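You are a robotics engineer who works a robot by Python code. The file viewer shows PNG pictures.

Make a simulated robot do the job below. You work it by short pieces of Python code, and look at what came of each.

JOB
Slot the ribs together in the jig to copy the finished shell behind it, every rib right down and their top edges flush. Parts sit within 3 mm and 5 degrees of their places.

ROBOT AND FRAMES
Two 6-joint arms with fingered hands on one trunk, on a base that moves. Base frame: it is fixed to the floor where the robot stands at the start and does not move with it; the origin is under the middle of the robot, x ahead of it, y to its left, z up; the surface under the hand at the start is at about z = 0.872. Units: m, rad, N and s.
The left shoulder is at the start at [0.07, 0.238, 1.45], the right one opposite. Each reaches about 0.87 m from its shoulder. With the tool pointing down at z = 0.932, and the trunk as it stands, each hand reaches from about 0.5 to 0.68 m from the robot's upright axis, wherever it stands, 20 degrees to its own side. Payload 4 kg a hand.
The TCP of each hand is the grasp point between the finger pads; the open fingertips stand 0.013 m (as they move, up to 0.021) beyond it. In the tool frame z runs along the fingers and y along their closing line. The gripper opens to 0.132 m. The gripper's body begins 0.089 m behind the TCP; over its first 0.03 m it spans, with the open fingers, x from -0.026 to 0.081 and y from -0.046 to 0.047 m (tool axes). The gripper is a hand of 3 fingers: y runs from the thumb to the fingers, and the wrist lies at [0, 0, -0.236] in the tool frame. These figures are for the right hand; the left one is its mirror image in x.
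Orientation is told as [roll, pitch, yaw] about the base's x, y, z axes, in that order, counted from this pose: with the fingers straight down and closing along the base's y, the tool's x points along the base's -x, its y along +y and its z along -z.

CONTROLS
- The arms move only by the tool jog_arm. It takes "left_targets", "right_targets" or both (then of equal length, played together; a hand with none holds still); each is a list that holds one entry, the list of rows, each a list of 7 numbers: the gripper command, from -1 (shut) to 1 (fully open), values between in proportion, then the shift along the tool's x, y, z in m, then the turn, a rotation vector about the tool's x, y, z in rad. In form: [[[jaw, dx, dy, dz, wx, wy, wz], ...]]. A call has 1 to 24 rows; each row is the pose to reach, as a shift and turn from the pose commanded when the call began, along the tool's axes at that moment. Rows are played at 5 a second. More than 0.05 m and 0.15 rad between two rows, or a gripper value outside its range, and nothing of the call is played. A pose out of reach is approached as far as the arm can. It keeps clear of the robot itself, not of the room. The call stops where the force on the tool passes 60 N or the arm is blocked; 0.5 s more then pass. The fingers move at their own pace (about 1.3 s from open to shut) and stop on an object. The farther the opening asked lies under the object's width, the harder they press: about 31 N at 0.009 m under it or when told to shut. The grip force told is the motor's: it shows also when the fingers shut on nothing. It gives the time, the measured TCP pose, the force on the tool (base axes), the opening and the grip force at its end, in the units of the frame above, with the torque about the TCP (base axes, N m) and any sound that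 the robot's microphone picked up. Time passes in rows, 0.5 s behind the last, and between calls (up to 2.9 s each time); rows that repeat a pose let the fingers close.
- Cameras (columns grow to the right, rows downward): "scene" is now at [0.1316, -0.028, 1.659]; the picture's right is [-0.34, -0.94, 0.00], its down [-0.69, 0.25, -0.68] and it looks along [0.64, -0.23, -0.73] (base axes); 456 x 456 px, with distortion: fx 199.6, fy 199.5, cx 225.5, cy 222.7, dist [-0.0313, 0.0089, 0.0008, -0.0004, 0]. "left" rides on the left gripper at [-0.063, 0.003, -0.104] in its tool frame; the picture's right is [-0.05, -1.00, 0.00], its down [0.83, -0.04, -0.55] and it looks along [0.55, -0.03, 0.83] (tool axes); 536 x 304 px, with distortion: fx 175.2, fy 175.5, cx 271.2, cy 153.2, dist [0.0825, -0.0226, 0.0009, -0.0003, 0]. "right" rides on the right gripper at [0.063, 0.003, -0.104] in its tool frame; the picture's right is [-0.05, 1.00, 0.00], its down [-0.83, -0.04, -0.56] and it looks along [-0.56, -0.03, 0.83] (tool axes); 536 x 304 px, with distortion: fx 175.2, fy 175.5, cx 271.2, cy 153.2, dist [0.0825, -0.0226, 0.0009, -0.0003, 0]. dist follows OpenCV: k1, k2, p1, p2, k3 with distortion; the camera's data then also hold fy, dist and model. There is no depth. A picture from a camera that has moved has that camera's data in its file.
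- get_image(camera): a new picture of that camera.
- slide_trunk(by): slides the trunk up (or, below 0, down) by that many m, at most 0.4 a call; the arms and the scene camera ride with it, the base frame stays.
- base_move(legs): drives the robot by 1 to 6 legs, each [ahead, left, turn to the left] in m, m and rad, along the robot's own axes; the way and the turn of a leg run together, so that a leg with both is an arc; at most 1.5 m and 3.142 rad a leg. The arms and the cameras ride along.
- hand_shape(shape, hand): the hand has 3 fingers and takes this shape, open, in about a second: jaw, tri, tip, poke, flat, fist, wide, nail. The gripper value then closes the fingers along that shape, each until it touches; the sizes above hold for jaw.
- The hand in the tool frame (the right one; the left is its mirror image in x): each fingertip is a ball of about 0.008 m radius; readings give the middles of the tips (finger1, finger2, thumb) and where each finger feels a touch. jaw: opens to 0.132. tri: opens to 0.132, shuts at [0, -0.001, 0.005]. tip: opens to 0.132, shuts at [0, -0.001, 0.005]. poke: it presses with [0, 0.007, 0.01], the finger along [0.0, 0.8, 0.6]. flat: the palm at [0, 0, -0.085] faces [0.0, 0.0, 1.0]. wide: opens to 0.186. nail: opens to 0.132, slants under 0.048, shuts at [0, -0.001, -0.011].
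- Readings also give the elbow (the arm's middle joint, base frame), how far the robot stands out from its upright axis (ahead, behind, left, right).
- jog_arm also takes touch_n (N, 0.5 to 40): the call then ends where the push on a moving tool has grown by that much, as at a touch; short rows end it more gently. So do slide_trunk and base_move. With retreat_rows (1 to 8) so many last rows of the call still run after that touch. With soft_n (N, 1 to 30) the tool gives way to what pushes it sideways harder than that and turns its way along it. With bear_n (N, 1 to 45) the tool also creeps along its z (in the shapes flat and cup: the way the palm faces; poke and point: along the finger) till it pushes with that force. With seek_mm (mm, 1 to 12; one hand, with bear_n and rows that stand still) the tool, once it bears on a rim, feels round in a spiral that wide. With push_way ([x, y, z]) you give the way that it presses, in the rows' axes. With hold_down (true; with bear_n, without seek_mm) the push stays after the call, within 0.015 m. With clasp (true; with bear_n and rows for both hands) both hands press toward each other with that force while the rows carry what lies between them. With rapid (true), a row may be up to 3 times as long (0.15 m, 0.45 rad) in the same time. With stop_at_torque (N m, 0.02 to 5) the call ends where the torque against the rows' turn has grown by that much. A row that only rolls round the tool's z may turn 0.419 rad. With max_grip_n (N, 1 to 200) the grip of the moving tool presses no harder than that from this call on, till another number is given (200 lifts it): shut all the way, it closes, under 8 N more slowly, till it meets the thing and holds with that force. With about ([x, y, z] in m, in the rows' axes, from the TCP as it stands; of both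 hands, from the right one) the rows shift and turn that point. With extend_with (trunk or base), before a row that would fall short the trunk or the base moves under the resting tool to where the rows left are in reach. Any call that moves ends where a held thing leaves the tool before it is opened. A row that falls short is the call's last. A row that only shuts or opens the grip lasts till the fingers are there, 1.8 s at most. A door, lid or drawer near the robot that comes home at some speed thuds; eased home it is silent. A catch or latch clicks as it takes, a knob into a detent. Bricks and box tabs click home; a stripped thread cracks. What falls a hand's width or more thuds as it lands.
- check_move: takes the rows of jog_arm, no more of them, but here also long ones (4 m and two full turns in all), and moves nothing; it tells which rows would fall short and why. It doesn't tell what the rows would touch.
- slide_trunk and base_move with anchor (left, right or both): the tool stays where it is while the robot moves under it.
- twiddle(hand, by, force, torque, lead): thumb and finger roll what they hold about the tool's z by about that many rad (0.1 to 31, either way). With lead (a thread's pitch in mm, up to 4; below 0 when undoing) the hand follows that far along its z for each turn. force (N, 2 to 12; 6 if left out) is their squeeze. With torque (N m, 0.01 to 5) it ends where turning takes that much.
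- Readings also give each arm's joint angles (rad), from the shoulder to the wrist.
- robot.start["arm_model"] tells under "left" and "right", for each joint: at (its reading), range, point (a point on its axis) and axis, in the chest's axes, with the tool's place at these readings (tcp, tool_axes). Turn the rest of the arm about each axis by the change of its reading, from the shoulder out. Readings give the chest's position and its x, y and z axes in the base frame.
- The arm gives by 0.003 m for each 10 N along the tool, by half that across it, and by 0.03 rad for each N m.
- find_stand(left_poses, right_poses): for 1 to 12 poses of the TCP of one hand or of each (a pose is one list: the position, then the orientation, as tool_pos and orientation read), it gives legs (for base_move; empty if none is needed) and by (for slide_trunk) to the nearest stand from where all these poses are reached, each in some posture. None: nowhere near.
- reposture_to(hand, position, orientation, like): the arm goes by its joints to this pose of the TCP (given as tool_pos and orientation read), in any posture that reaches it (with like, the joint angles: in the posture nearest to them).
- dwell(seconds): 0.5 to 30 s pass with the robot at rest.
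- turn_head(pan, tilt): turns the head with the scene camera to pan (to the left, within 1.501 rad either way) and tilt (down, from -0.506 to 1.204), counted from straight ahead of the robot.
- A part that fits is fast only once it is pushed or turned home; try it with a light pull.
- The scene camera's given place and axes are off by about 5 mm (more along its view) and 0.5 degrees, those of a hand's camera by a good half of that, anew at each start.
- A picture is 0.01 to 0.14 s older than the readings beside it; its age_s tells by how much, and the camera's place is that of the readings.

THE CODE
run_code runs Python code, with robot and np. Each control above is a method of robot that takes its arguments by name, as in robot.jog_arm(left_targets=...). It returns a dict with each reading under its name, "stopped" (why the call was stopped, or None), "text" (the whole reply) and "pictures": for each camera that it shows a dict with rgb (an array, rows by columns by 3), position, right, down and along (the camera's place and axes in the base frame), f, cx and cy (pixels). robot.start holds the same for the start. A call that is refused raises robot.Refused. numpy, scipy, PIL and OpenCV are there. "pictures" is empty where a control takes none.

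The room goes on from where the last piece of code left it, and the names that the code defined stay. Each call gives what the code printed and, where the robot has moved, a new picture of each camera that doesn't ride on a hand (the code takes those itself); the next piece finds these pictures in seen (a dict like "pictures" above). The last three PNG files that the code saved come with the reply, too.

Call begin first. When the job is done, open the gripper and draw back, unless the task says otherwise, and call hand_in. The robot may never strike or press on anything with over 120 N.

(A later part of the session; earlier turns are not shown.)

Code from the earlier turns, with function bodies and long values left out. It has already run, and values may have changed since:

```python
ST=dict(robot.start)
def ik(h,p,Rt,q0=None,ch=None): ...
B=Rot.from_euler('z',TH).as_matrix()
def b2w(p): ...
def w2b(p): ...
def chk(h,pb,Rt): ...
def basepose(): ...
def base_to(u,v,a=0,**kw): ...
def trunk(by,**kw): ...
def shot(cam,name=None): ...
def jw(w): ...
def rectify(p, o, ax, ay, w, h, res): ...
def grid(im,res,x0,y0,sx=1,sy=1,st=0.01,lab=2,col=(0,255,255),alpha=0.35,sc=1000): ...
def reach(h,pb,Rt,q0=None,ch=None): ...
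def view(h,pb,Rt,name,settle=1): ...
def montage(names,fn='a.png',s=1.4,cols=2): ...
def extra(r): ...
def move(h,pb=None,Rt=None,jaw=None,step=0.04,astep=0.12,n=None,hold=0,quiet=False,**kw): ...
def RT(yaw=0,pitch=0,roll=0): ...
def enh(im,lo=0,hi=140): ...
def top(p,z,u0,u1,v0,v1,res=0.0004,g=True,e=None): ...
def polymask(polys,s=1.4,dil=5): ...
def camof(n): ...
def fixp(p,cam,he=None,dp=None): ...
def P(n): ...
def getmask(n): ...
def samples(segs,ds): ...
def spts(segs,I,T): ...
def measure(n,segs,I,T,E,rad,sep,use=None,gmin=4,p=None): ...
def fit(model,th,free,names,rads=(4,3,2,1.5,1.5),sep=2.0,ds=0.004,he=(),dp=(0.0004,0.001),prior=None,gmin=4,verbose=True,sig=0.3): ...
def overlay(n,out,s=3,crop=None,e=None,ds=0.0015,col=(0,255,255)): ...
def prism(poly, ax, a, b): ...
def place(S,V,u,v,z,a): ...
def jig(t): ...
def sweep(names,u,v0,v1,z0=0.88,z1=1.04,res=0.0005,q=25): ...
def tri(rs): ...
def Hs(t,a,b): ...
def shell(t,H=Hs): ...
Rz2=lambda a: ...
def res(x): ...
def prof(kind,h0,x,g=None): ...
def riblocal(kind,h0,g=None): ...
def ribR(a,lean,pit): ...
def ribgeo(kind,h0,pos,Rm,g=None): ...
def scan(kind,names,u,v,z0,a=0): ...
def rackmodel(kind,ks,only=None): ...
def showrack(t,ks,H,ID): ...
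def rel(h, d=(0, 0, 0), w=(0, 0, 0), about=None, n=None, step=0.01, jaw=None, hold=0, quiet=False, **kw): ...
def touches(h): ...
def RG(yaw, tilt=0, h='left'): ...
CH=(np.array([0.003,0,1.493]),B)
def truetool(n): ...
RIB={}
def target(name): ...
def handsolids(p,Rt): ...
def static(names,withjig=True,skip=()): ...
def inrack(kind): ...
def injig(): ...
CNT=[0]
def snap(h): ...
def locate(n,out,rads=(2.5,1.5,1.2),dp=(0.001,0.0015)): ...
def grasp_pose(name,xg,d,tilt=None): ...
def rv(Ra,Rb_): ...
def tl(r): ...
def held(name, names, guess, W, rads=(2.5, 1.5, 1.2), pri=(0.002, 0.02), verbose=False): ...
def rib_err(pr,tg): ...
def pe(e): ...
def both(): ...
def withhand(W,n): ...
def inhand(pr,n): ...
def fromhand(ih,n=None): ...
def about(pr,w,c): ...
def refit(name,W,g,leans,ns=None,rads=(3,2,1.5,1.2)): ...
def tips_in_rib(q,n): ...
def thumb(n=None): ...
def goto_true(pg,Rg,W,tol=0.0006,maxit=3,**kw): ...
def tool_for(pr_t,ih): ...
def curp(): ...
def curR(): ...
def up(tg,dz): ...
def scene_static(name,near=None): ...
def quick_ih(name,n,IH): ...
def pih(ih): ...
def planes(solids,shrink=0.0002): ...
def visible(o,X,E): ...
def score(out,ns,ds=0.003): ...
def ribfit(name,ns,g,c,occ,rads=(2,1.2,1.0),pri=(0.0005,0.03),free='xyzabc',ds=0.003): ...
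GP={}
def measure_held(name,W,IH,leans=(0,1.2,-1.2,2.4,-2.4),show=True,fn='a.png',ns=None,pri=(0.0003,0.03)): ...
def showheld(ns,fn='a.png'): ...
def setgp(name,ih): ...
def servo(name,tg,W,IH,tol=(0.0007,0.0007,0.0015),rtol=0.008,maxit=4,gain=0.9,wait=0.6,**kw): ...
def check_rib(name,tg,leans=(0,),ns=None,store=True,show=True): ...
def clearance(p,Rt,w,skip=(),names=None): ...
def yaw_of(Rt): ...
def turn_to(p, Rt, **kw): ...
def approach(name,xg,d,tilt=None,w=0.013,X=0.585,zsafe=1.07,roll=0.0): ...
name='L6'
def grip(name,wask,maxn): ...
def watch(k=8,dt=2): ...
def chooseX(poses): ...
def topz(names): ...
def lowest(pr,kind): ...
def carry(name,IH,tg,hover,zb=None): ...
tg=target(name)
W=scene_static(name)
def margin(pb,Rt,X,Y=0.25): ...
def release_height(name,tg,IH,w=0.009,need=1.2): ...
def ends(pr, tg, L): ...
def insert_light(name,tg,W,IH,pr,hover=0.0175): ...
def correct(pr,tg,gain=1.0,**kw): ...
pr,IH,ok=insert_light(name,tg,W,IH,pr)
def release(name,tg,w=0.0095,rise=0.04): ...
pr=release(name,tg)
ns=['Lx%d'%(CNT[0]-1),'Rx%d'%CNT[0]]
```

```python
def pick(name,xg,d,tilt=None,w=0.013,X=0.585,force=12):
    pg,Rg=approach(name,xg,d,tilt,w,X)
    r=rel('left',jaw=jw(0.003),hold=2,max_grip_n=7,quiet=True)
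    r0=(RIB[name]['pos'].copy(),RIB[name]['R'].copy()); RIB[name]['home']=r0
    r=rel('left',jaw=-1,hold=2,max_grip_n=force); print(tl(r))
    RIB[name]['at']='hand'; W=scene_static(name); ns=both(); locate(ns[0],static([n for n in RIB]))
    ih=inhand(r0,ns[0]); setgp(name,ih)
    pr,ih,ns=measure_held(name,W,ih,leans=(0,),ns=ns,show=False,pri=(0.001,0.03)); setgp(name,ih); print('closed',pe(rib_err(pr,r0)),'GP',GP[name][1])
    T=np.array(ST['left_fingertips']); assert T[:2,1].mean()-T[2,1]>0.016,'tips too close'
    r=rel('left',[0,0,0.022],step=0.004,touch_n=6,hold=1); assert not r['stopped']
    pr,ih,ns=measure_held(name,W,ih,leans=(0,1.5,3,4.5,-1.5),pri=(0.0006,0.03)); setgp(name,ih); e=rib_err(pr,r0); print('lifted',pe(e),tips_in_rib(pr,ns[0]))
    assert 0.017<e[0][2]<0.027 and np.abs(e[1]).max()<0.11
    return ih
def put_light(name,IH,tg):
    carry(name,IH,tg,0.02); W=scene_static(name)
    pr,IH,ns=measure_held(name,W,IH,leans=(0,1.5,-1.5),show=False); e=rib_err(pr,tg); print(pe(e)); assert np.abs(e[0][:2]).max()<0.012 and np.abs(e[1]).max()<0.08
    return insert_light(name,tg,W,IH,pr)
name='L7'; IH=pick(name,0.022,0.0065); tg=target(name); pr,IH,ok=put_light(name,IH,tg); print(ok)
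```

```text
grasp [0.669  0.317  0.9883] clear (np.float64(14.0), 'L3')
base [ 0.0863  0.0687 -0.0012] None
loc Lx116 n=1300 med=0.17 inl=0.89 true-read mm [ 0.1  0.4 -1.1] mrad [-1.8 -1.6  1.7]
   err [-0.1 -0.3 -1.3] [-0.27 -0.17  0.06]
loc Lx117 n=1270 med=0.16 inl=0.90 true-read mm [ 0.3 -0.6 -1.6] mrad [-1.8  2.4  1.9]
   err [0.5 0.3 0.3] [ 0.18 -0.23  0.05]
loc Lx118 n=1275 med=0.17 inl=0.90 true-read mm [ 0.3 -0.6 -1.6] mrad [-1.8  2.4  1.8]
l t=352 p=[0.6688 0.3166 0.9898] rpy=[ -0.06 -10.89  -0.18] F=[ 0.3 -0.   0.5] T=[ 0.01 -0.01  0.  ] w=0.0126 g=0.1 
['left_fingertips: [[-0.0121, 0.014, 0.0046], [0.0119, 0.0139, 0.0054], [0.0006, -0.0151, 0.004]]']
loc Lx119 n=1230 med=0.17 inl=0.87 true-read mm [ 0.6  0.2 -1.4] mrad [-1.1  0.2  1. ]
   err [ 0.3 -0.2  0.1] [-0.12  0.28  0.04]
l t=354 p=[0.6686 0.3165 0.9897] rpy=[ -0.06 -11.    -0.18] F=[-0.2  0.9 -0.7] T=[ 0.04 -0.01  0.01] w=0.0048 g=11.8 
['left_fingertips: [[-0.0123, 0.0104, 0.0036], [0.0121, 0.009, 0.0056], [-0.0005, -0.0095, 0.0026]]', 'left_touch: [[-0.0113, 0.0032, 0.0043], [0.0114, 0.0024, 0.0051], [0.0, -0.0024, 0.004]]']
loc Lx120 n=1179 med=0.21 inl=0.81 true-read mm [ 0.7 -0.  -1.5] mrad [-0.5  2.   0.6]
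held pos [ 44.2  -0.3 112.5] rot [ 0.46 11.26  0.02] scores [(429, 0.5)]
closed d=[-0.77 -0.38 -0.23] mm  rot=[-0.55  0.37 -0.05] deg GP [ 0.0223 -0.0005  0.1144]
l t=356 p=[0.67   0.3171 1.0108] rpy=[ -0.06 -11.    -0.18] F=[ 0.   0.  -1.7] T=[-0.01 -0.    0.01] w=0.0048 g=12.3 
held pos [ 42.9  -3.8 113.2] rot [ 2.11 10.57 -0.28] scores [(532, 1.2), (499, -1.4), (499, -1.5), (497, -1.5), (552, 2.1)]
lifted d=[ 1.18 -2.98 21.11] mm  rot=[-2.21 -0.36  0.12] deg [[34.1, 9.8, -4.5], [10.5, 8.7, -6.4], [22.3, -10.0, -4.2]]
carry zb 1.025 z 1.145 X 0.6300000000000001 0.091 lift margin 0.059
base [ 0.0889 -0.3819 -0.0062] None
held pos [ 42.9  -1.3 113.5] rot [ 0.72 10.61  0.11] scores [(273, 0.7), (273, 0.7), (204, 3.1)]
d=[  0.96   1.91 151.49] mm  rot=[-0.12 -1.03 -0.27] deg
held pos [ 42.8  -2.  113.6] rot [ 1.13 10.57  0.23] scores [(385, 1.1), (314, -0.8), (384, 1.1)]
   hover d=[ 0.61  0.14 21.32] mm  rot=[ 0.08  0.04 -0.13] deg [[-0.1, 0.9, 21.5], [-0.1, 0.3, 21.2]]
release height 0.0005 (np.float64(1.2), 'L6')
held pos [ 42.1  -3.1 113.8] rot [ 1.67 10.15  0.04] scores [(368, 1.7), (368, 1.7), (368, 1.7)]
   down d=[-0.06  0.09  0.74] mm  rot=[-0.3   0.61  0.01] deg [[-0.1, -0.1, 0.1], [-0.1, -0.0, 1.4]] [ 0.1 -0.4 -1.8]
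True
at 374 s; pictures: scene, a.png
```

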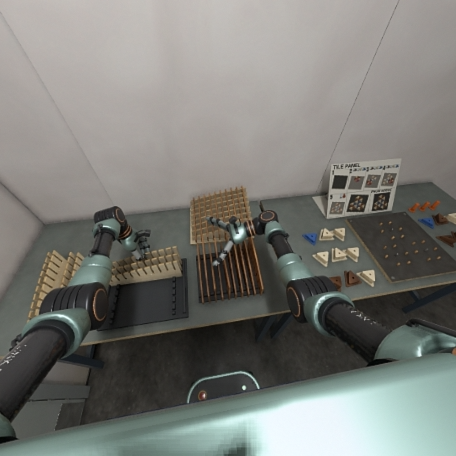

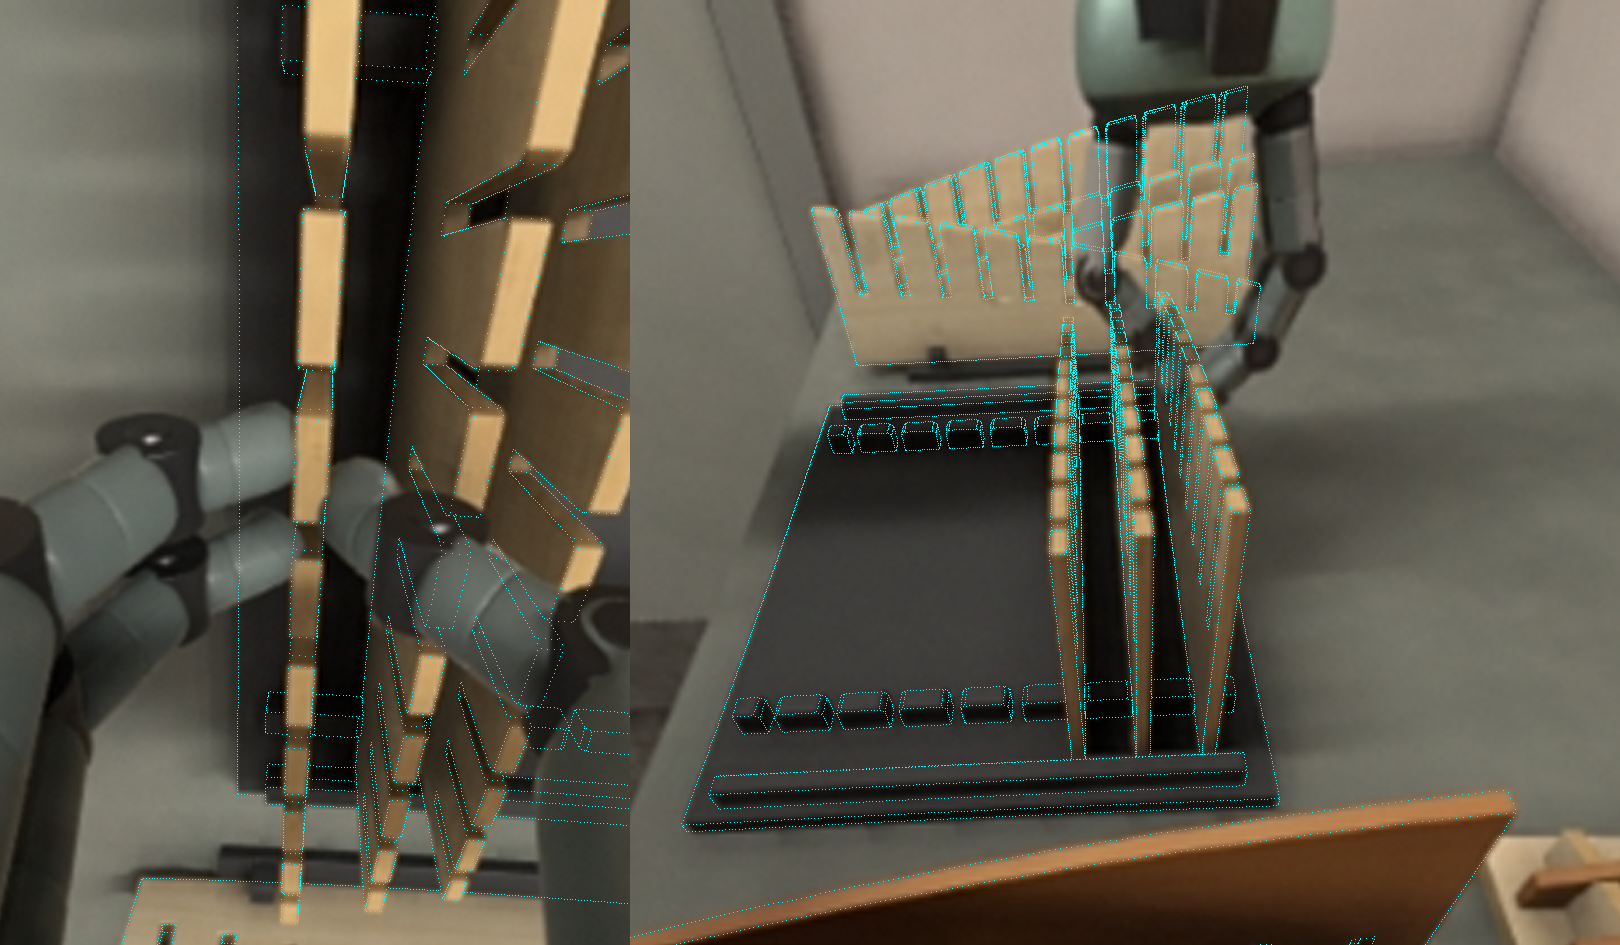

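```python
pr=release(name,tg)
for d in(0.0045,0.005,0.0055,0.006):
  for w in(0.010,0.011):
    for roll in(0,-2.5,-4):
        pg,Rg=grasp_pose('L4',0.022,d); pg,Rg=about((pg,Rg),Rg[:,0]*np.radians(roll),pg+Rg@[0,0,0.0047])
        ih=(Rg.T@(RIB['L4']['pos']-pg),Rg.T@RIB['L4']['R']); print(d,w,roll,clearance(pg,Rg,w,skip=['L4']),release_height('L4',target('L4'),ih),pih(ih))
```

```text
0.0095 ['left_fingertips: [[-0.0124, 0.012, 0.0045], [0.0124, 0.0122, 0.0047], [-0.0005, -0.0137, 0.0038]]']
['left_fingertips: [[-0.0118, 0.0133, 0.0044], [0.0123, 0.0134, 0.0063], [-0.0002, -0.0143, 0.0043]]']
L7 placed d=[-0.12  0.41 -0.38] mm  rot=[-0.01  0.27  0.02] deg [349, 195, 350]
0.0045 0.01 0 (np.float64(1.0), 'L3') (0.0125, (np.float64(1.5), 'L5')) pos [40.4 -0.5 96. ] rot [ 0.   11.15  0.  ]
0.0045 0.01 -2.5 (np.float64(1.7), 'L3') (0.011, (np.float64(1.3), 'L5')) pos [40.4 -4.5 95.8] rot [ 2.49 11.15  0.24]
0.0045 0.01 -4 (np.float64(2.1), 'L3') (0.0105, (np.float64(1.4), 'L5')) pos [40.4 -6.9 95.7] rot [ 3.99 11.15  0.39]
0.0045 0.011 0 (np.float64(0.7), 'L3') (0.0125, (np.float64(1.5), 'L5')) pos [40.4 -0.5 96. ] rot [ 0.   11.15  0.  ]
0.0045 0.011 -2.5 (np.float64(1.3), 'L3') (0.011, (np.float64(1.3), 'L5')) pos [40.4 -4.5 95.8] rot [ 2.49 11.15  0.24]
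0.0045 0.011 -4 (np.float64(1.7), 'L3') (0.0105, (np.float64(1.4), 'L5')) pos [40.4 -6.9 95.7] rot [ 3.99 11.15  0.39]
0.005 0.01 0 (np.float64(0.6), 'L3') (0.013000000000000001, (np.float64(1.5), 'L5')) pos [40.3 -0.5 95.5] rot [ 0.   11.15  0.  ]
0.005 0.01 -2.5 (np.float64(1.3), 'L3') (0.0115, (np.float64(1.3), 'L5')) pos [40.3 -4.5 95.3] rot [ 2.49 11.15  0.24]
0.005 0.01 -4 (np.float64(1.7), 'L3') (0.011, (np.float64(1.4), 'L5')) pos [40.3 -6.8 95.2] rot [ 3.99 11.15  0.39]
0.005 0.011 0 (np.float64(0.3), 'L3') (0.013000000000000001, (np.float64(1.5), 'L5')) pos [40.3 -0.5 95.5] rot [ 0.   11.15  0.  ]
0.005 0.011 -2.5 (np.float64(1.0), 'L3') (0.0115, (np.float64(1.3), 'L5')) pos [40.3 -4.5 95.3] rot [ 2.49 11.15  0.24]
0.005 0.011 -4 (np.float64(1.4), 'L3') (0.011, (np.float64(1.4), 'L5')) pos [40.3 -6.8 95.2] rot [ 3.99 11.15  0.39]
0.0055 0.01 0 (np.float64(0.3), 'L3') (0.0135, (np.float64(1.5), 'L5')) pos [40.2 -0.5 95. ] rot [ 0.   11.15  0.  ]
0.0055 0.01 -2.5 (np.float64(1.0), 'L3') (0.012, (np.float64(1.2), 'L5')) pos [40.2 -4.4 94.8] rot [ 2.49 11.15  0.24]
0.0055 0.01 -4 (np.float64(1.4), 'L3') (0.0115, (np.float64(1.4), 'L5')) pos [40.2 -6.8 94.7] rot [ 3.99 11.15  0.39]
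0.0055 0.011 0 (np.float64(-0.1), 'L3') (0.0135, (np.float64(1.5), 'L5')) pos [40.2 -0.5 95. ] rot [ 0.   11.15  0.  ]
0.0055 0.011 -2.5 (np.float64(0.6), 'L3') (0.012, (np.float64(1.2), 'L5')) pos [40.2 -4.4 94.8] rot [ 2.49 11.15  0.24]
0.0055 0.011 -4 (np.float64(1.0), 'L3') (0.0115, (np.float64(1.4), 'L5')) pos [40.2 -6.8 94.7] rot [ 3.99 11.15  0.39]
0.006 0.01 0 (np.float64(-0.1), 'L3') (0.014, (np.float64(1.5), 'L5')) pos [40.1 -0.5 94.5] rot [ 0.   11.15  0.  ]
0.006 0.01 -2.5 (np.float64(0.6), 'L3') (0.0125, (np.float64(1.2), 'L5')) pos [40.1 -4.4 94.3] rot [ 2.49 11.15  0.24]
0.006 0.01 -4 (np.float64(1.0), 'L3') (0.012, (np.float64(1.4), 'L5')) pos [40.1 -6.8 94.2] rot [ 3.99 11.15  0.39]
0.006 0.011 0 (np.float64(-0.4), 'L3') (0.014, (np.float64(1.5), 'L5')) pos [40.1 -0.5 94.5] rot [ 0.   11.15  0.  ]
0.006 0.011 -2.5 (np.float64(0.3), 'L3') (0.0125, (np.float64(1.2), 'L5')) pos [40.1 -4.4 94.3] rot [ 2.49 11.15  0.24]
0.006 0.011 -4 (np.float64(0.7), 'L3') (0.012, (np.float64(1.4), 'L5')) pos [40.1 -6.8 94.2] rot [ 3.99 11.15  0.39]
at 378 s; pictures: scene, a.png
```

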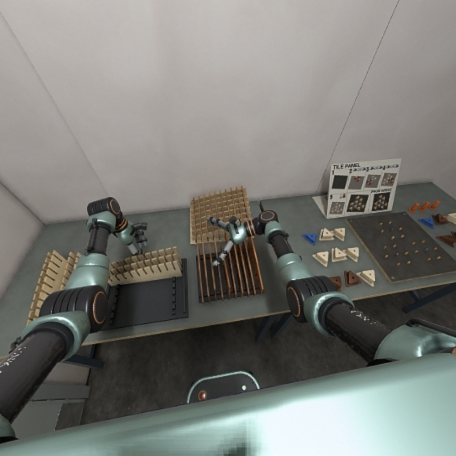

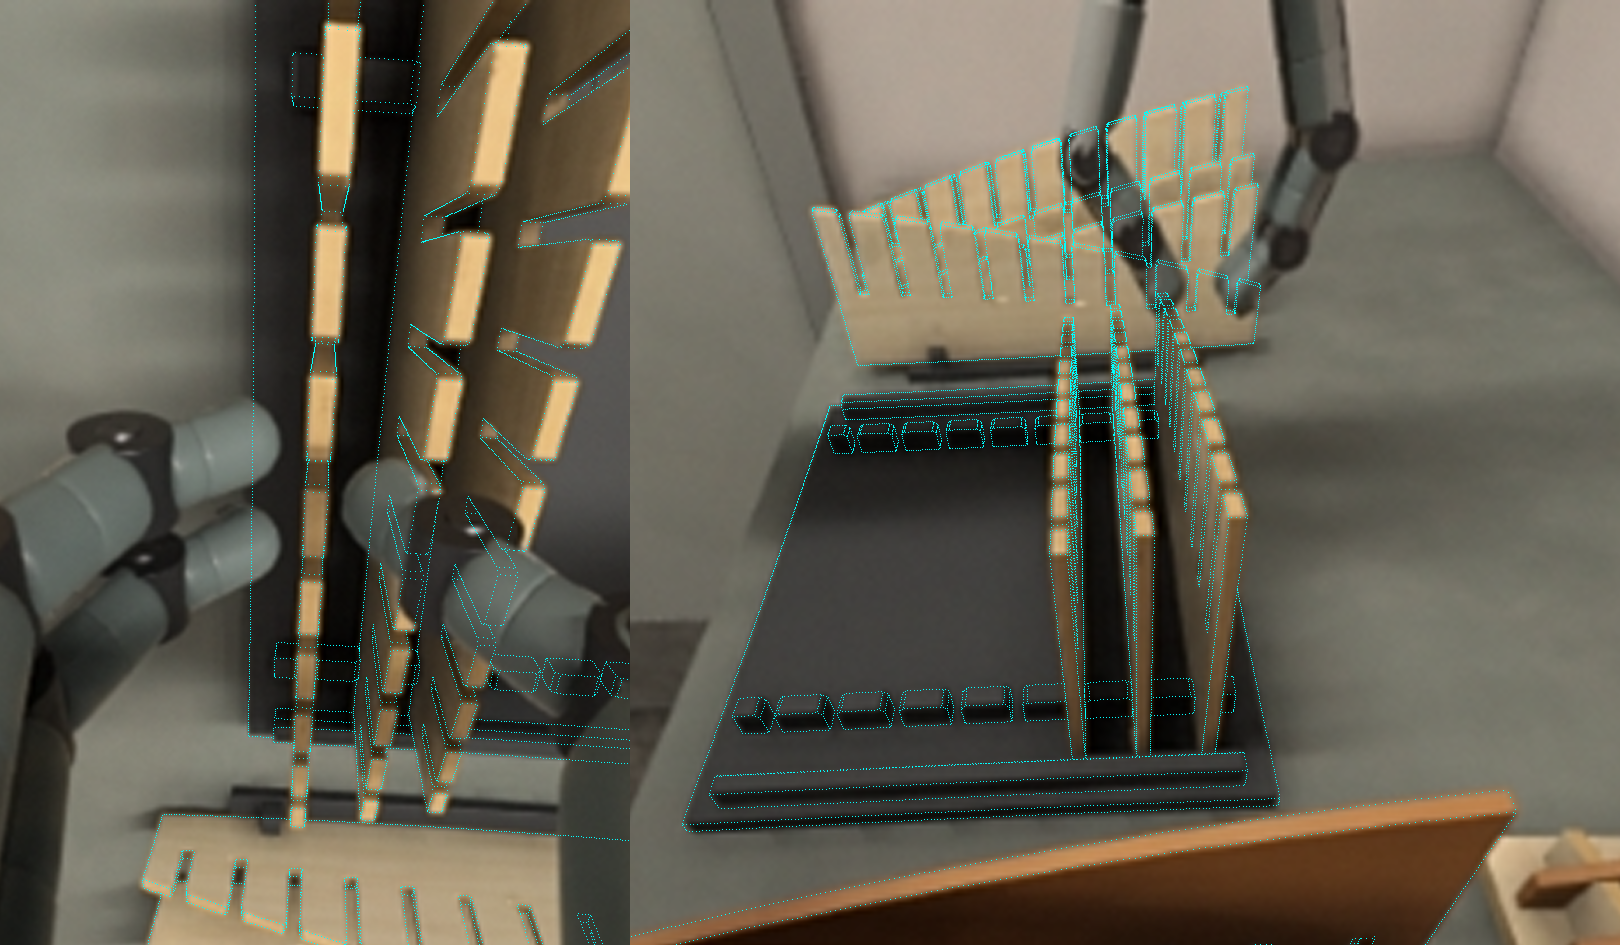

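```python
def pick(name,xg,d,tilt=None,w=0.013,X=0.585,force=12,roll=-2.0):
    pg,Rg=approach(name,xg,d,tilt,w,X,roll=roll)
    r=rel('left',jaw=jw(0.003),hold=2,max_grip_n=7,quiet=True)
    r0=(RIB[name]['pos'].copy(),RIB[name]['R'].copy()); RIB[name]['home']=r0
    r=rel('left',jaw=-1,hold=2,max_grip_n=force); print(tl(r))
    RIB[name]['at']='hand'; W=scene_static(name); ns=both(); locate(ns[0],static([n for n in RIB]))
    ih=inhand(r0,ns[0]); setgp(name,ih)
    pr,ih,ns=measure_held(name,W,ih,leans=(0,),ns=ns,show=False,pri=(0.001,0.03)); setgp(name,ih); print('closed',pe(rib_err(pr,r0)),'GP',GP[name][1],tips_in_rib(pr,ns[0]))
    T=np.array(ST['left_fingertips']); assert T[:2,1].mean()-T[2,1]>0.016,'tips too close'
    r=rel('left',[0,0,0.022],step=0.004,touch_n=6,hold=1); assert not r['stopped']
    pr,ih,ns=measure_held(name,W,ih,leans=(0,1.5,3,-1.5),pri=(0.0006,0.03)); setgp(name,ih); e=rib_err(pr,r0); print('lifted',pe(e),tips_in_rib(pr,ns[0]))
    assert 0.017<e[0][2]<0.027 and np.abs(e[1]).max()<0.11
    return ih
def leaned(tg,a): return about(tg,tg[1][:,0]*np.radians(a),tg[0])
def put_light(name,IH,tg,lean=0):
    tg=leaned(tg,lean); carry(name,IH,tg,0.02); W=scene_static(name)
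    pr,IH,ns=measure_held(name,W,IH,leans=(0,1.5,-1.5),show=False); e=rib_err(pr,tg); print(pe(e)); assert np.abs(e[0][:2]).max()<0.012 and np.abs(e[1]).max()<0.08
    return insert_light(name,tg,W,IH,pr)
name='L4'; IH=pick(name,0.022,0.0052,w=0.0105,roll=-2.5)
```

```text
grasp [0.6688 0.2627 0.971 ] clear (np.float64(1.0), 'L3')
base [ 0.0835  0.0097 -0.0002] None
loc Lx132 n=1308 med=0.17 inl=0.88 true-read mm [-0.6  0.4 -0.1] mrad [-1.3  2.9  0.7]
   err [ 1.3  0.1 -1.7] [ 0.51 -0.09  0.34]
loc Lx133 n=1223 med=0.18 inl=0.88 true-read mm [-0.7 -0.7 -0. ] mrad [-1.9  1.9  0.3]
   err [0.5 0.3 0.6] [ 0.02 -0.02 -0.18]
loc Lx134 n=1232 med=0.19 inl=0.88 true-read mm [-0.7 -0.7  0. ] mrad [-1.9  1.9  0.3]
l t=388 p=[0.6686 0.2635 0.9711] rpy=[  2.64 -11.17  -0.41] F=[ 0.2 -0.8  0. ] T=[ 0.   -0.01  0.02] w=0.01 g=0.1 
['left_fingertips: [[-0.0123, 0.0141, 0.0048], [0.0119, 0.0132, 0.0058], [0.0, -0.0154, 0.0044]]']
loc Lx135 n=1131 med=0.18 inl=0.87 true-read mm [ 0.4 -0.2 -0.2] mrad [-2.3  1.7  0.4]
   err [ 0.1  0.6 -0.1] [-0.    0.07 -0.17]
l t=390 p=[0.6681 0.2633 0.971 ] rpy=[  2.64 -11.29  -0.41] F=[-1.5 -0.2 -0.2] T=[ 0.01 -0.02 -0.01] w=0.0061 g=12.7 
['left_fingertips: [[-0.012, 0.0085, 0.0045], [0.0123, 0.0091, 0.0052], [0.0, -0.0101, 0.0031]]', 'left_touch: [[-0.0119, 0.0032, 0.0038], [0.0111, 0.0026, 0.0042], [-0.0013, -0.003, 0.0025]]']
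loc Lx136 n=1127 med=0.21 inl=0.83 true-read mm [ 0.4 -0.2 -0.2] mrad [-2.1  3.   0.4]
held pos [40.2 -4.8 95.3] rot [ 2.67 11.26 -0.12] scores [(476, 2.7)]
closed d=[-0.31  0.16 -0.39] mm  rot=[-0.21  0.13  0.18] deg GP [0.0218 0.0004 0.0968] [[33.5, 8.8, -4.4], [9.8, 9.6, -5.1], [21.5, -9.8, -3.9]]
l t=392 p=[0.669  0.2623 0.993 ] rpy=[  2.29 -11.    -0.07] F=[-0.  -0.3 -0.6] T=[ 0.03  0.01 -0.03] w=0.0053 g=12.1 
held pos [38.3 -6.4 96.3] rot [ 3.52 10.19 -0.58] scores [(477, 3.2), (546, 3.5), (420, 1.6), (547, 3.5)]
lifted d=[ 1.45 -2.2  21.61] mm  rot=[-1.39 -0.82  0.83] deg [[33.3, 8.5, -4.2], [9.3, 8.7, -4.3], [21.1, -9.9, -3.7]]
at 392 s; pictures: scene, a.png
```

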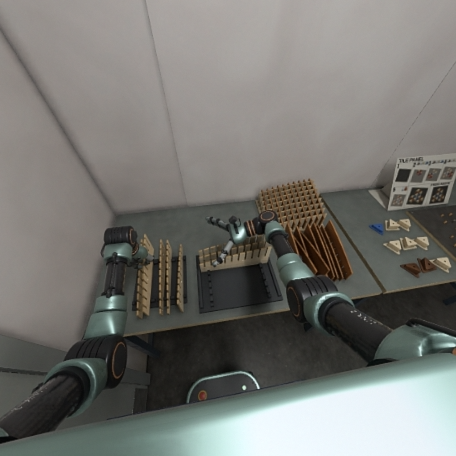

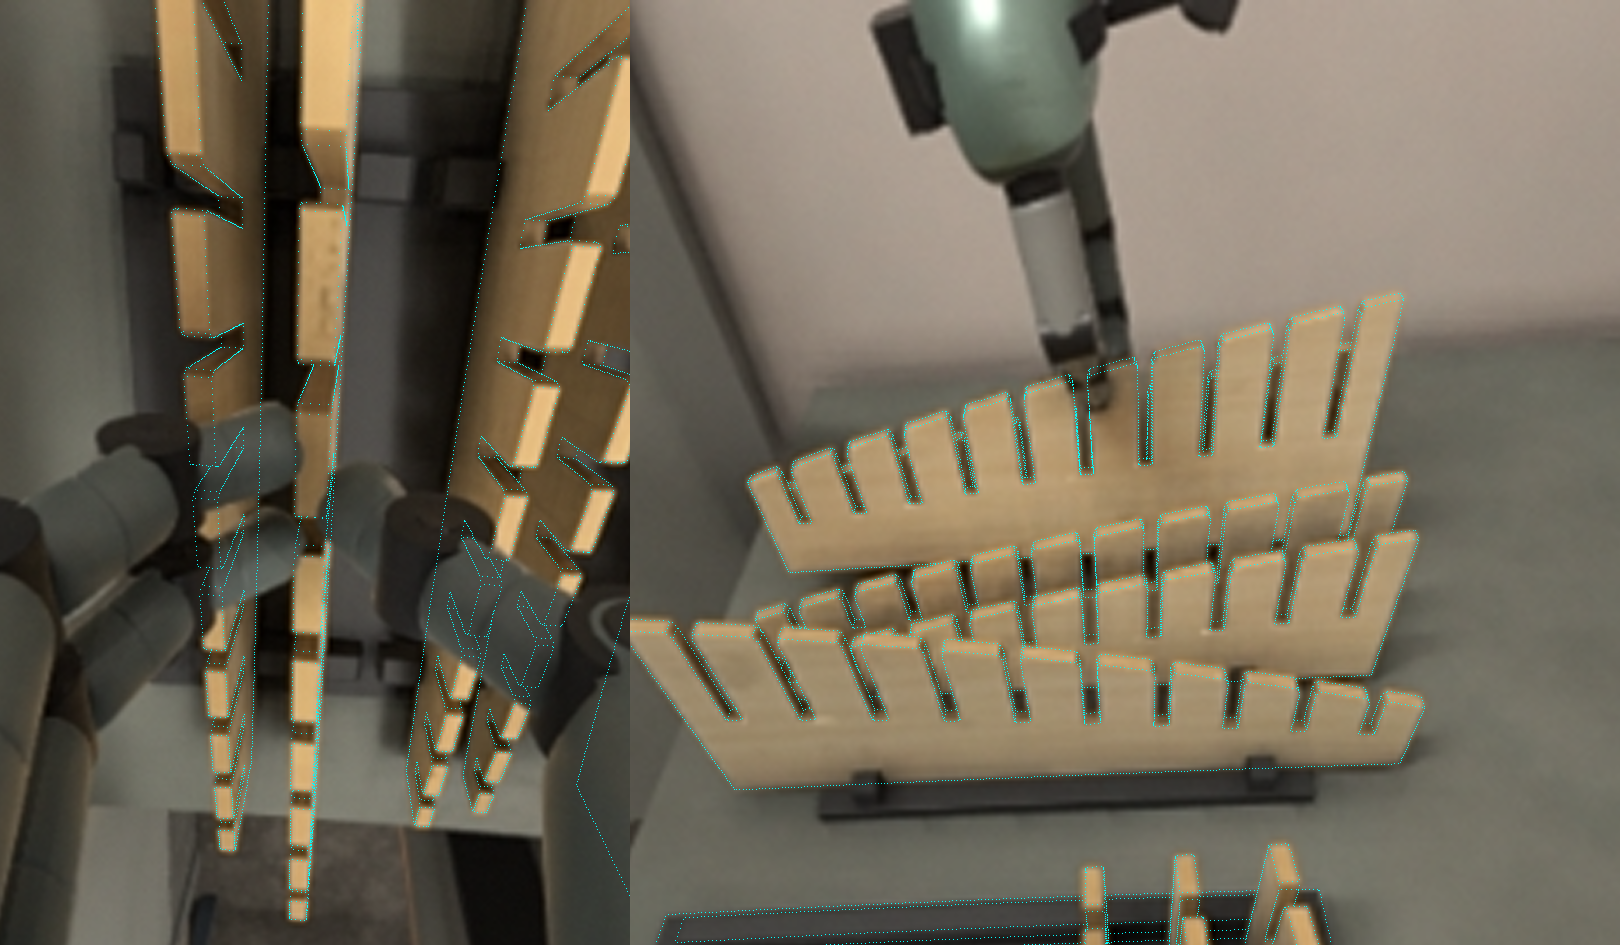

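```python
def ends(pr,tg,L):
    x=tg[1][:,0]*[1,1,0]; x/=np.linalg.norm(x); F=np.array([x,np.cross([0,0,1],x),[0,0,1]]).T
    return np.array([(pr[0]+pr[1]@[s*L,0,0]-tg[0])@F-[s*L,0,0] for s in(-1,1)])*1e3
tg=target(name); pr,IH,ok=put_light(name,IH,tg,lean=2.0); print(ok,tl({'text':ST['text']}))
n='Lx%d'%(CNT[0]-1); print(clearance(*truetool(n),0.009,skip=[name]))
```

```text
carry zb 1.03 z 1.134 X 0.6200000000000001 0.119 lift margin 0.091
base [ 0.007  -0.3867  0.0008] None
held pos [38.5 -7.  96.2] rot [ 3.83 10.4  -0.78] scores [(294, 3.8), (295, 3.8), (293, 3.8)]
d=[ -1.99  -2.6  160.83] mm  rot=[0.38 0.38 0.17] deg
held pos [39.4 -7.8 95.8] rot [ 3.87 10.99 -1.78] scores [(405, 3.9), (406, 3.9), (406, 3.9)]
   hover d=[-0.56  0.85 21.31] mm  rot=[ 0.55 -0.14  1.24] deg [[-0.8, -3.2, 22.5], [-0.9, 2.0, 20.2]]
held pos [39.4 -7.5 95.8] rot [ 3.68 10.98 -1.81] scores [(378, 3.7), (379, 3.7), (377, 3.7)]
   hover d=[ 0.36 -0.05 17.85] mm  rot=[ 0.06 -0.04  0.07] deg [[0.1, 0.2, 18.0], [0.1, 0.5, 17.7]]
release height 0.006500000000000001 (np.float64(1.4), 'L5')
held pos [39.3 -7.5 95.7] rot [ 3.69 10.93 -1.87] scores [(389, 3.7), (389, 3.7), (390, 3.7)]
   down d=[-0.16 -0.3   6.34] mm  rot=[0.07 0.07 0.09] deg [[0.3, -0.4, 6.5], [0.3, 0.0, 6.2]] [ 0.   0.  -1.4]
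True ['left_fingertips: [[-0.012, 0.0085, 0.0045], [0.0116, 0.0079, 0.0043], [0.0, -0.0101, 0.0031]]', 'left_touch: [[-0.012, 0.003, 0.0043], [0.0107, 0.003, 0.004], [-0.0007, -0.0035, 0.0022]]']
(np.float64(1.1), 'L5')
at 407 s; pictures: scene, a.png
```

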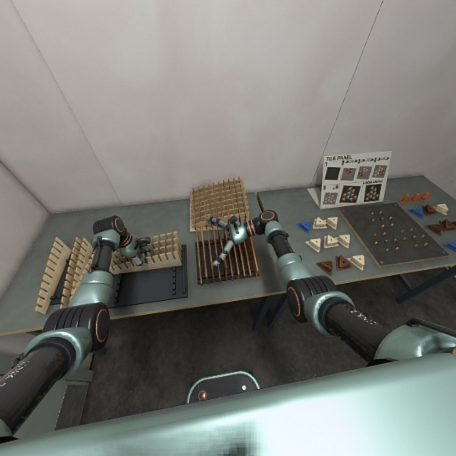

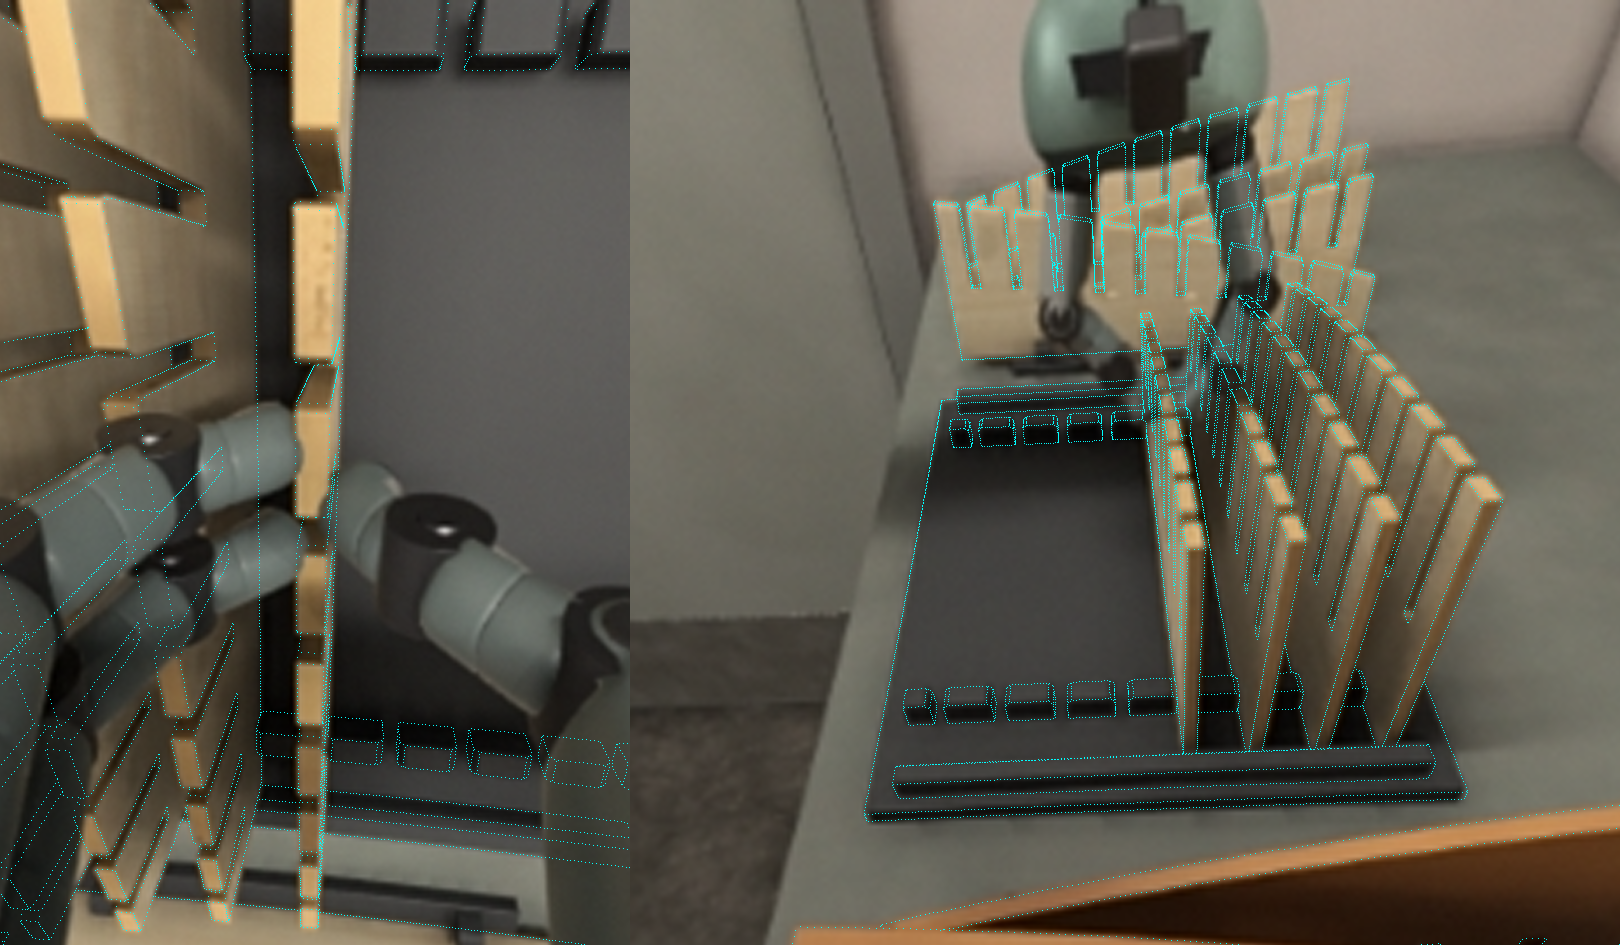

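```python
pr=release(name,tg,w=0.009); ns=['Lx%d'%(CNT[0]-1),'Rx%d'%CNT[0]]; _=check_rib('L5',target('L5'),leans=(0,2,-2),ns=ns,show=False)
```

```text
0.0079 ['left_fingertips: [[-0.0125, 0.0105, 0.0038], [0.0119, 0.0085, 0.005], [0.0002, -0.0119, 0.003]]', 'left_touch: [-, -, [0.0002, -0.0046, 0.0059]]']
['left_fingertips: [[-0.0121, 0.0121, 0.0052], [0.0129, 0.0117, 0.0043], [0.0002, -0.0136, 0.0047]]']
L4 placed d=[-0.08  0.06 -0.03] mm  rot=[0.04 0.05 0.04] deg [424, 258, 419]
L5 placed d=[-0.16 -0.06  0.06] mm  rot=[0.07 0.04 0.19] deg [451, 240, 452]
at 412 s; pictures: scene, a.png
```

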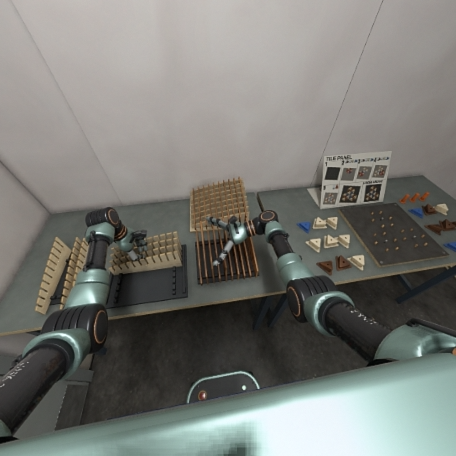

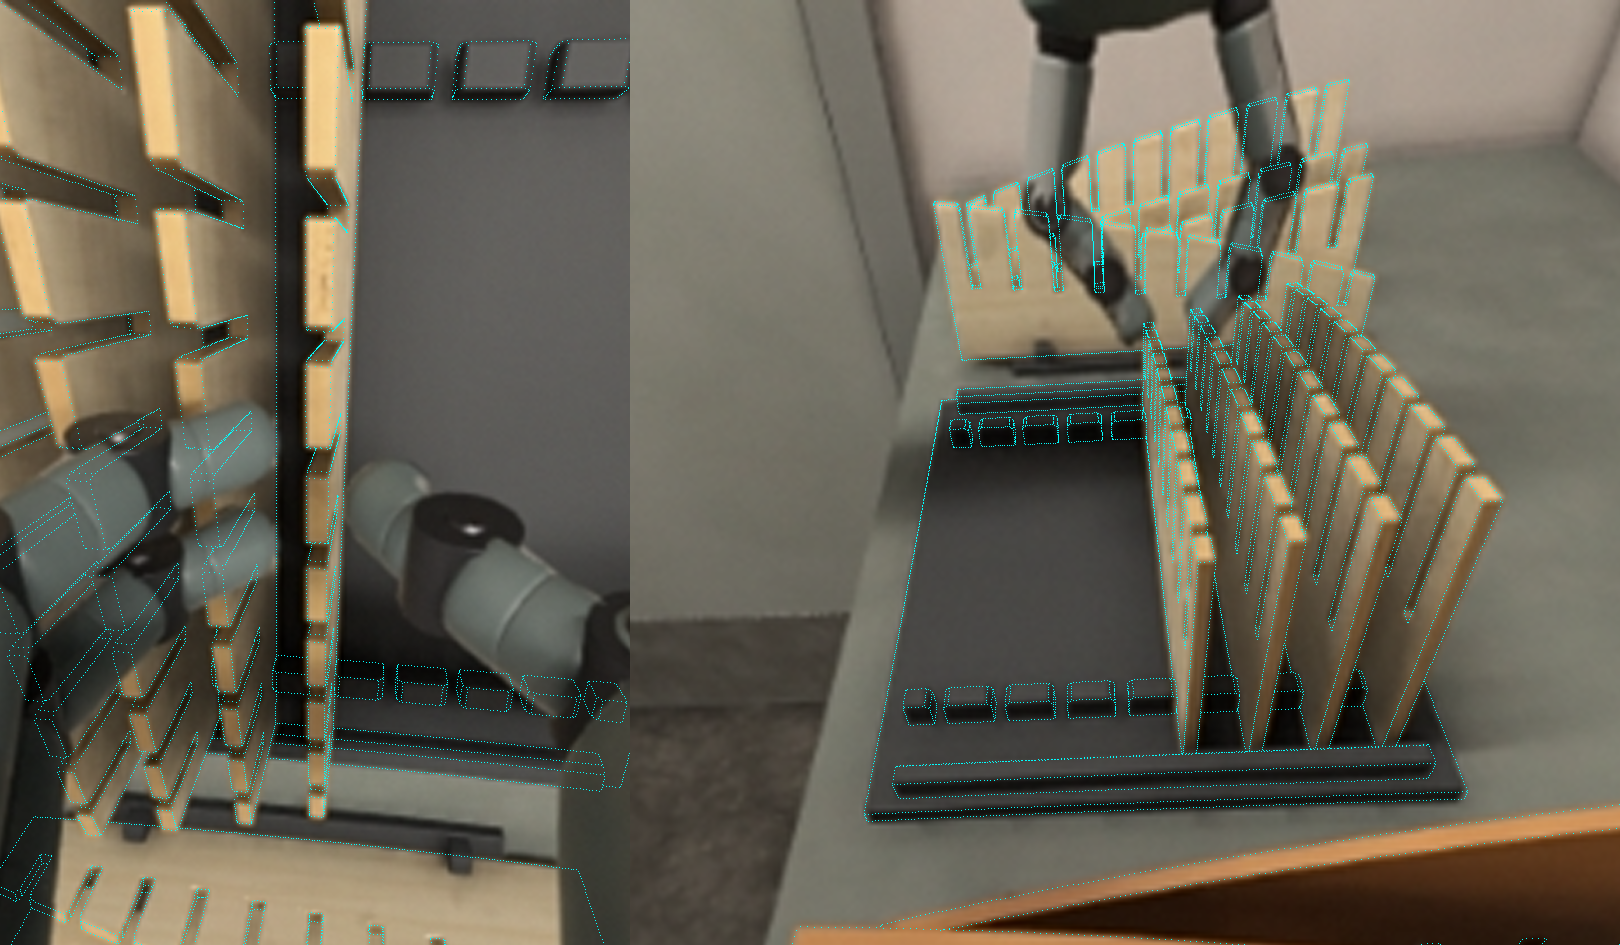

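```python
name='L1'; IH=pick(name,0.022,0.006,w=0.0115,roll=-1.0); tg=target(name); pr,IH,ok=put_light(name,IH,tg); print(ok)
if ok: pr=release(name,tg)
```

```text
grasp [0.6687 0.2088 0.9444] clear (np.float64(1.7), 'L0')
base [ 0.0837 -0.0404  0.0058] None
loc Lx150 n=1002 med=0.21 inl=0.84 true-read mm [-1.1  0.5  1. ] mrad [-1.6  2.1  2. ]
   err [-0.3 -0.9  0.4] [0.05 0.15 0.11]
loc Lx151 n=1001 med=0.22 inl=0.86 true-read mm [ 0.3 -0.5 -0.8] mrad [-1.7  1.3  2. ]
   err [ 0.2 -0.2  0.1] [0.05 0.11 0.12]
loc Lx152 n=1003 med=0.22 inl=0.86 true-read mm [ 0.3 -0.5 -0.8] mrad [-1.7  1.3  2. ]
l t=423 p=[0.6705 0.2085 0.9433] rpy=[  0.57 -11.    -0.58] F=[ 0.  -0.8  0.1] T=[-0.02 -0.01  0.01] w=0.0108 g=0.1 
['left_fingertips: [[-0.0121, 0.0138, 0.0052], [0.0122, 0.0135, 0.0057], [0.0002, -0.0149, 0.0044]]']
loc Lx153 n=926 med=0.22 inl=0.84 true-read mm [-1.1  0.1  0.9] mrad [-0.5  2.1  1.2]
   err [ 0.6 -0.2 -0.2] [-0.45  0.28 -0.38]
loc Lx154 n=936 med=0.23 inl=0.83 true-read mm [0.4 0.9 1. ] mrad [-0.   1.8  1.2]
   err [ 0.  -0.5  0.4] [-0.03 -0.32  0.1 ]
l t=426 p=[0.6681 0.2076 0.9435] rpy=[  0.97 -11.46  -0.18] F=[-1.2  0.1 -0.2] T=[ 0.01 -0.04  0.01] w=0.0034 g=11.8 
['left_fingertips: [[-0.0116, 0.0092, 0.0048], [0.012, 0.009, 0.0048], [0.0, -0.0094, 0.0036]]', 'left_touch: [[-0.0118, 0.0038, 0.0055], [0.0103, 0.0029, 0.0049], [0.0006, -0.0015, 0.0033]]']
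loc Lx155 n=899 med=0.27 inl=0.80 true-read mm [0.4 0.8 0.9] mrad [0.3 0.9 1.3]
held pos [35.7 -1.5 69.4] rot [ 1.67 11.61 -0.05] scores [(333, 1.7)]
closed d=[-0.34 -0.3  -0.48] mm  rot=[-0.7   0.2   0.18] deg GP [ 0.0219 -0.0005  0.0705] [[33.3, 8.6, -5.2], [10.2, 8.5, -5.4], [21.7, -9.9, -4.7]]
l t=428 p=[0.6673 0.2072 0.9666] rpy=[  0.97 -11.46  -0.18] F=[-0.4  0.1 -0.4] T=[ 0.01 -0.02  0.02] w=0.0033 g=12.4 
held pos [36.5 -2.8 68.9] rot [ 2.66 12.26 -0.33] scores [(384, 2.3), (384, 2.3), (358, -1.7), (389, 2.7)]
lifted d=[-1.44 -2.27 21.7 ] mm  rot=[-1.77  0.85  0.35] deg [[34.4, 8.6, -5.4], [10.3, 8.6, -5.4], [21.8, -9.9, -4.9]]
carry zb 1.03 z 1.107 X 0.5900000000000001 0.11 lift margin 0.165
base [-0.0494 -0.3809 -0.0002] None
held pos [36.4 -3.3 68.9] rot [ 3.2  12.36 -0.47] scores [(245, 3.2), (231, 3.1), (238, 3.2)]
d=[ -1.54  -0.39 159.88] mm  rot=[0.03 0.36 0.03] deg
held pos [36.5 -3.5 68.7] rot [ 3.25 12.48 -0.49] scores [(284, 3.2), (284, 3.2), (285, 3.3)]
   hover d=[-0.49  0.51 21.55] mm  rot=[0.13 0.39 0.13] deg [[-0.5, -0.8, 21.8], [-0.5, -0.2, 21.3]]
release height 0.0 (np.float64(35.1), 'L4')
held pos [36.4 -3.8 68.7] rot [ 3.53 12.33 -0.47] scores [(296, 3.5), (296, 3.5), (296, 3.5)]
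   down d=[-0.51 -0.23 -0.01] mm  rot=[0.12 0.72 0.  ] deg [[0.2, -0.5, 0.2], [0.2, -0.5, -0.3]] [-0.1  0.8 -0.4]
True
0.0102 ['left_fingertips: [[-0.0126, 0.0131, 0.0048], [0.0114, 0.0121, 0.0047], [0.0, -0.0124, 0.0036]]']
['left_fingertips: [[-0.0126, 0.0131, 0.0048], [0.0114, 0.0121, 0.0047], [0.0, -0.0124, 0.0036]]']
L1 placed d=[-0.98  0.17  0.15] mm  rot=[-0.04  0.31  0.04] deg [254, 170, 261]
at 447 s; pictures: scene, a.png
```

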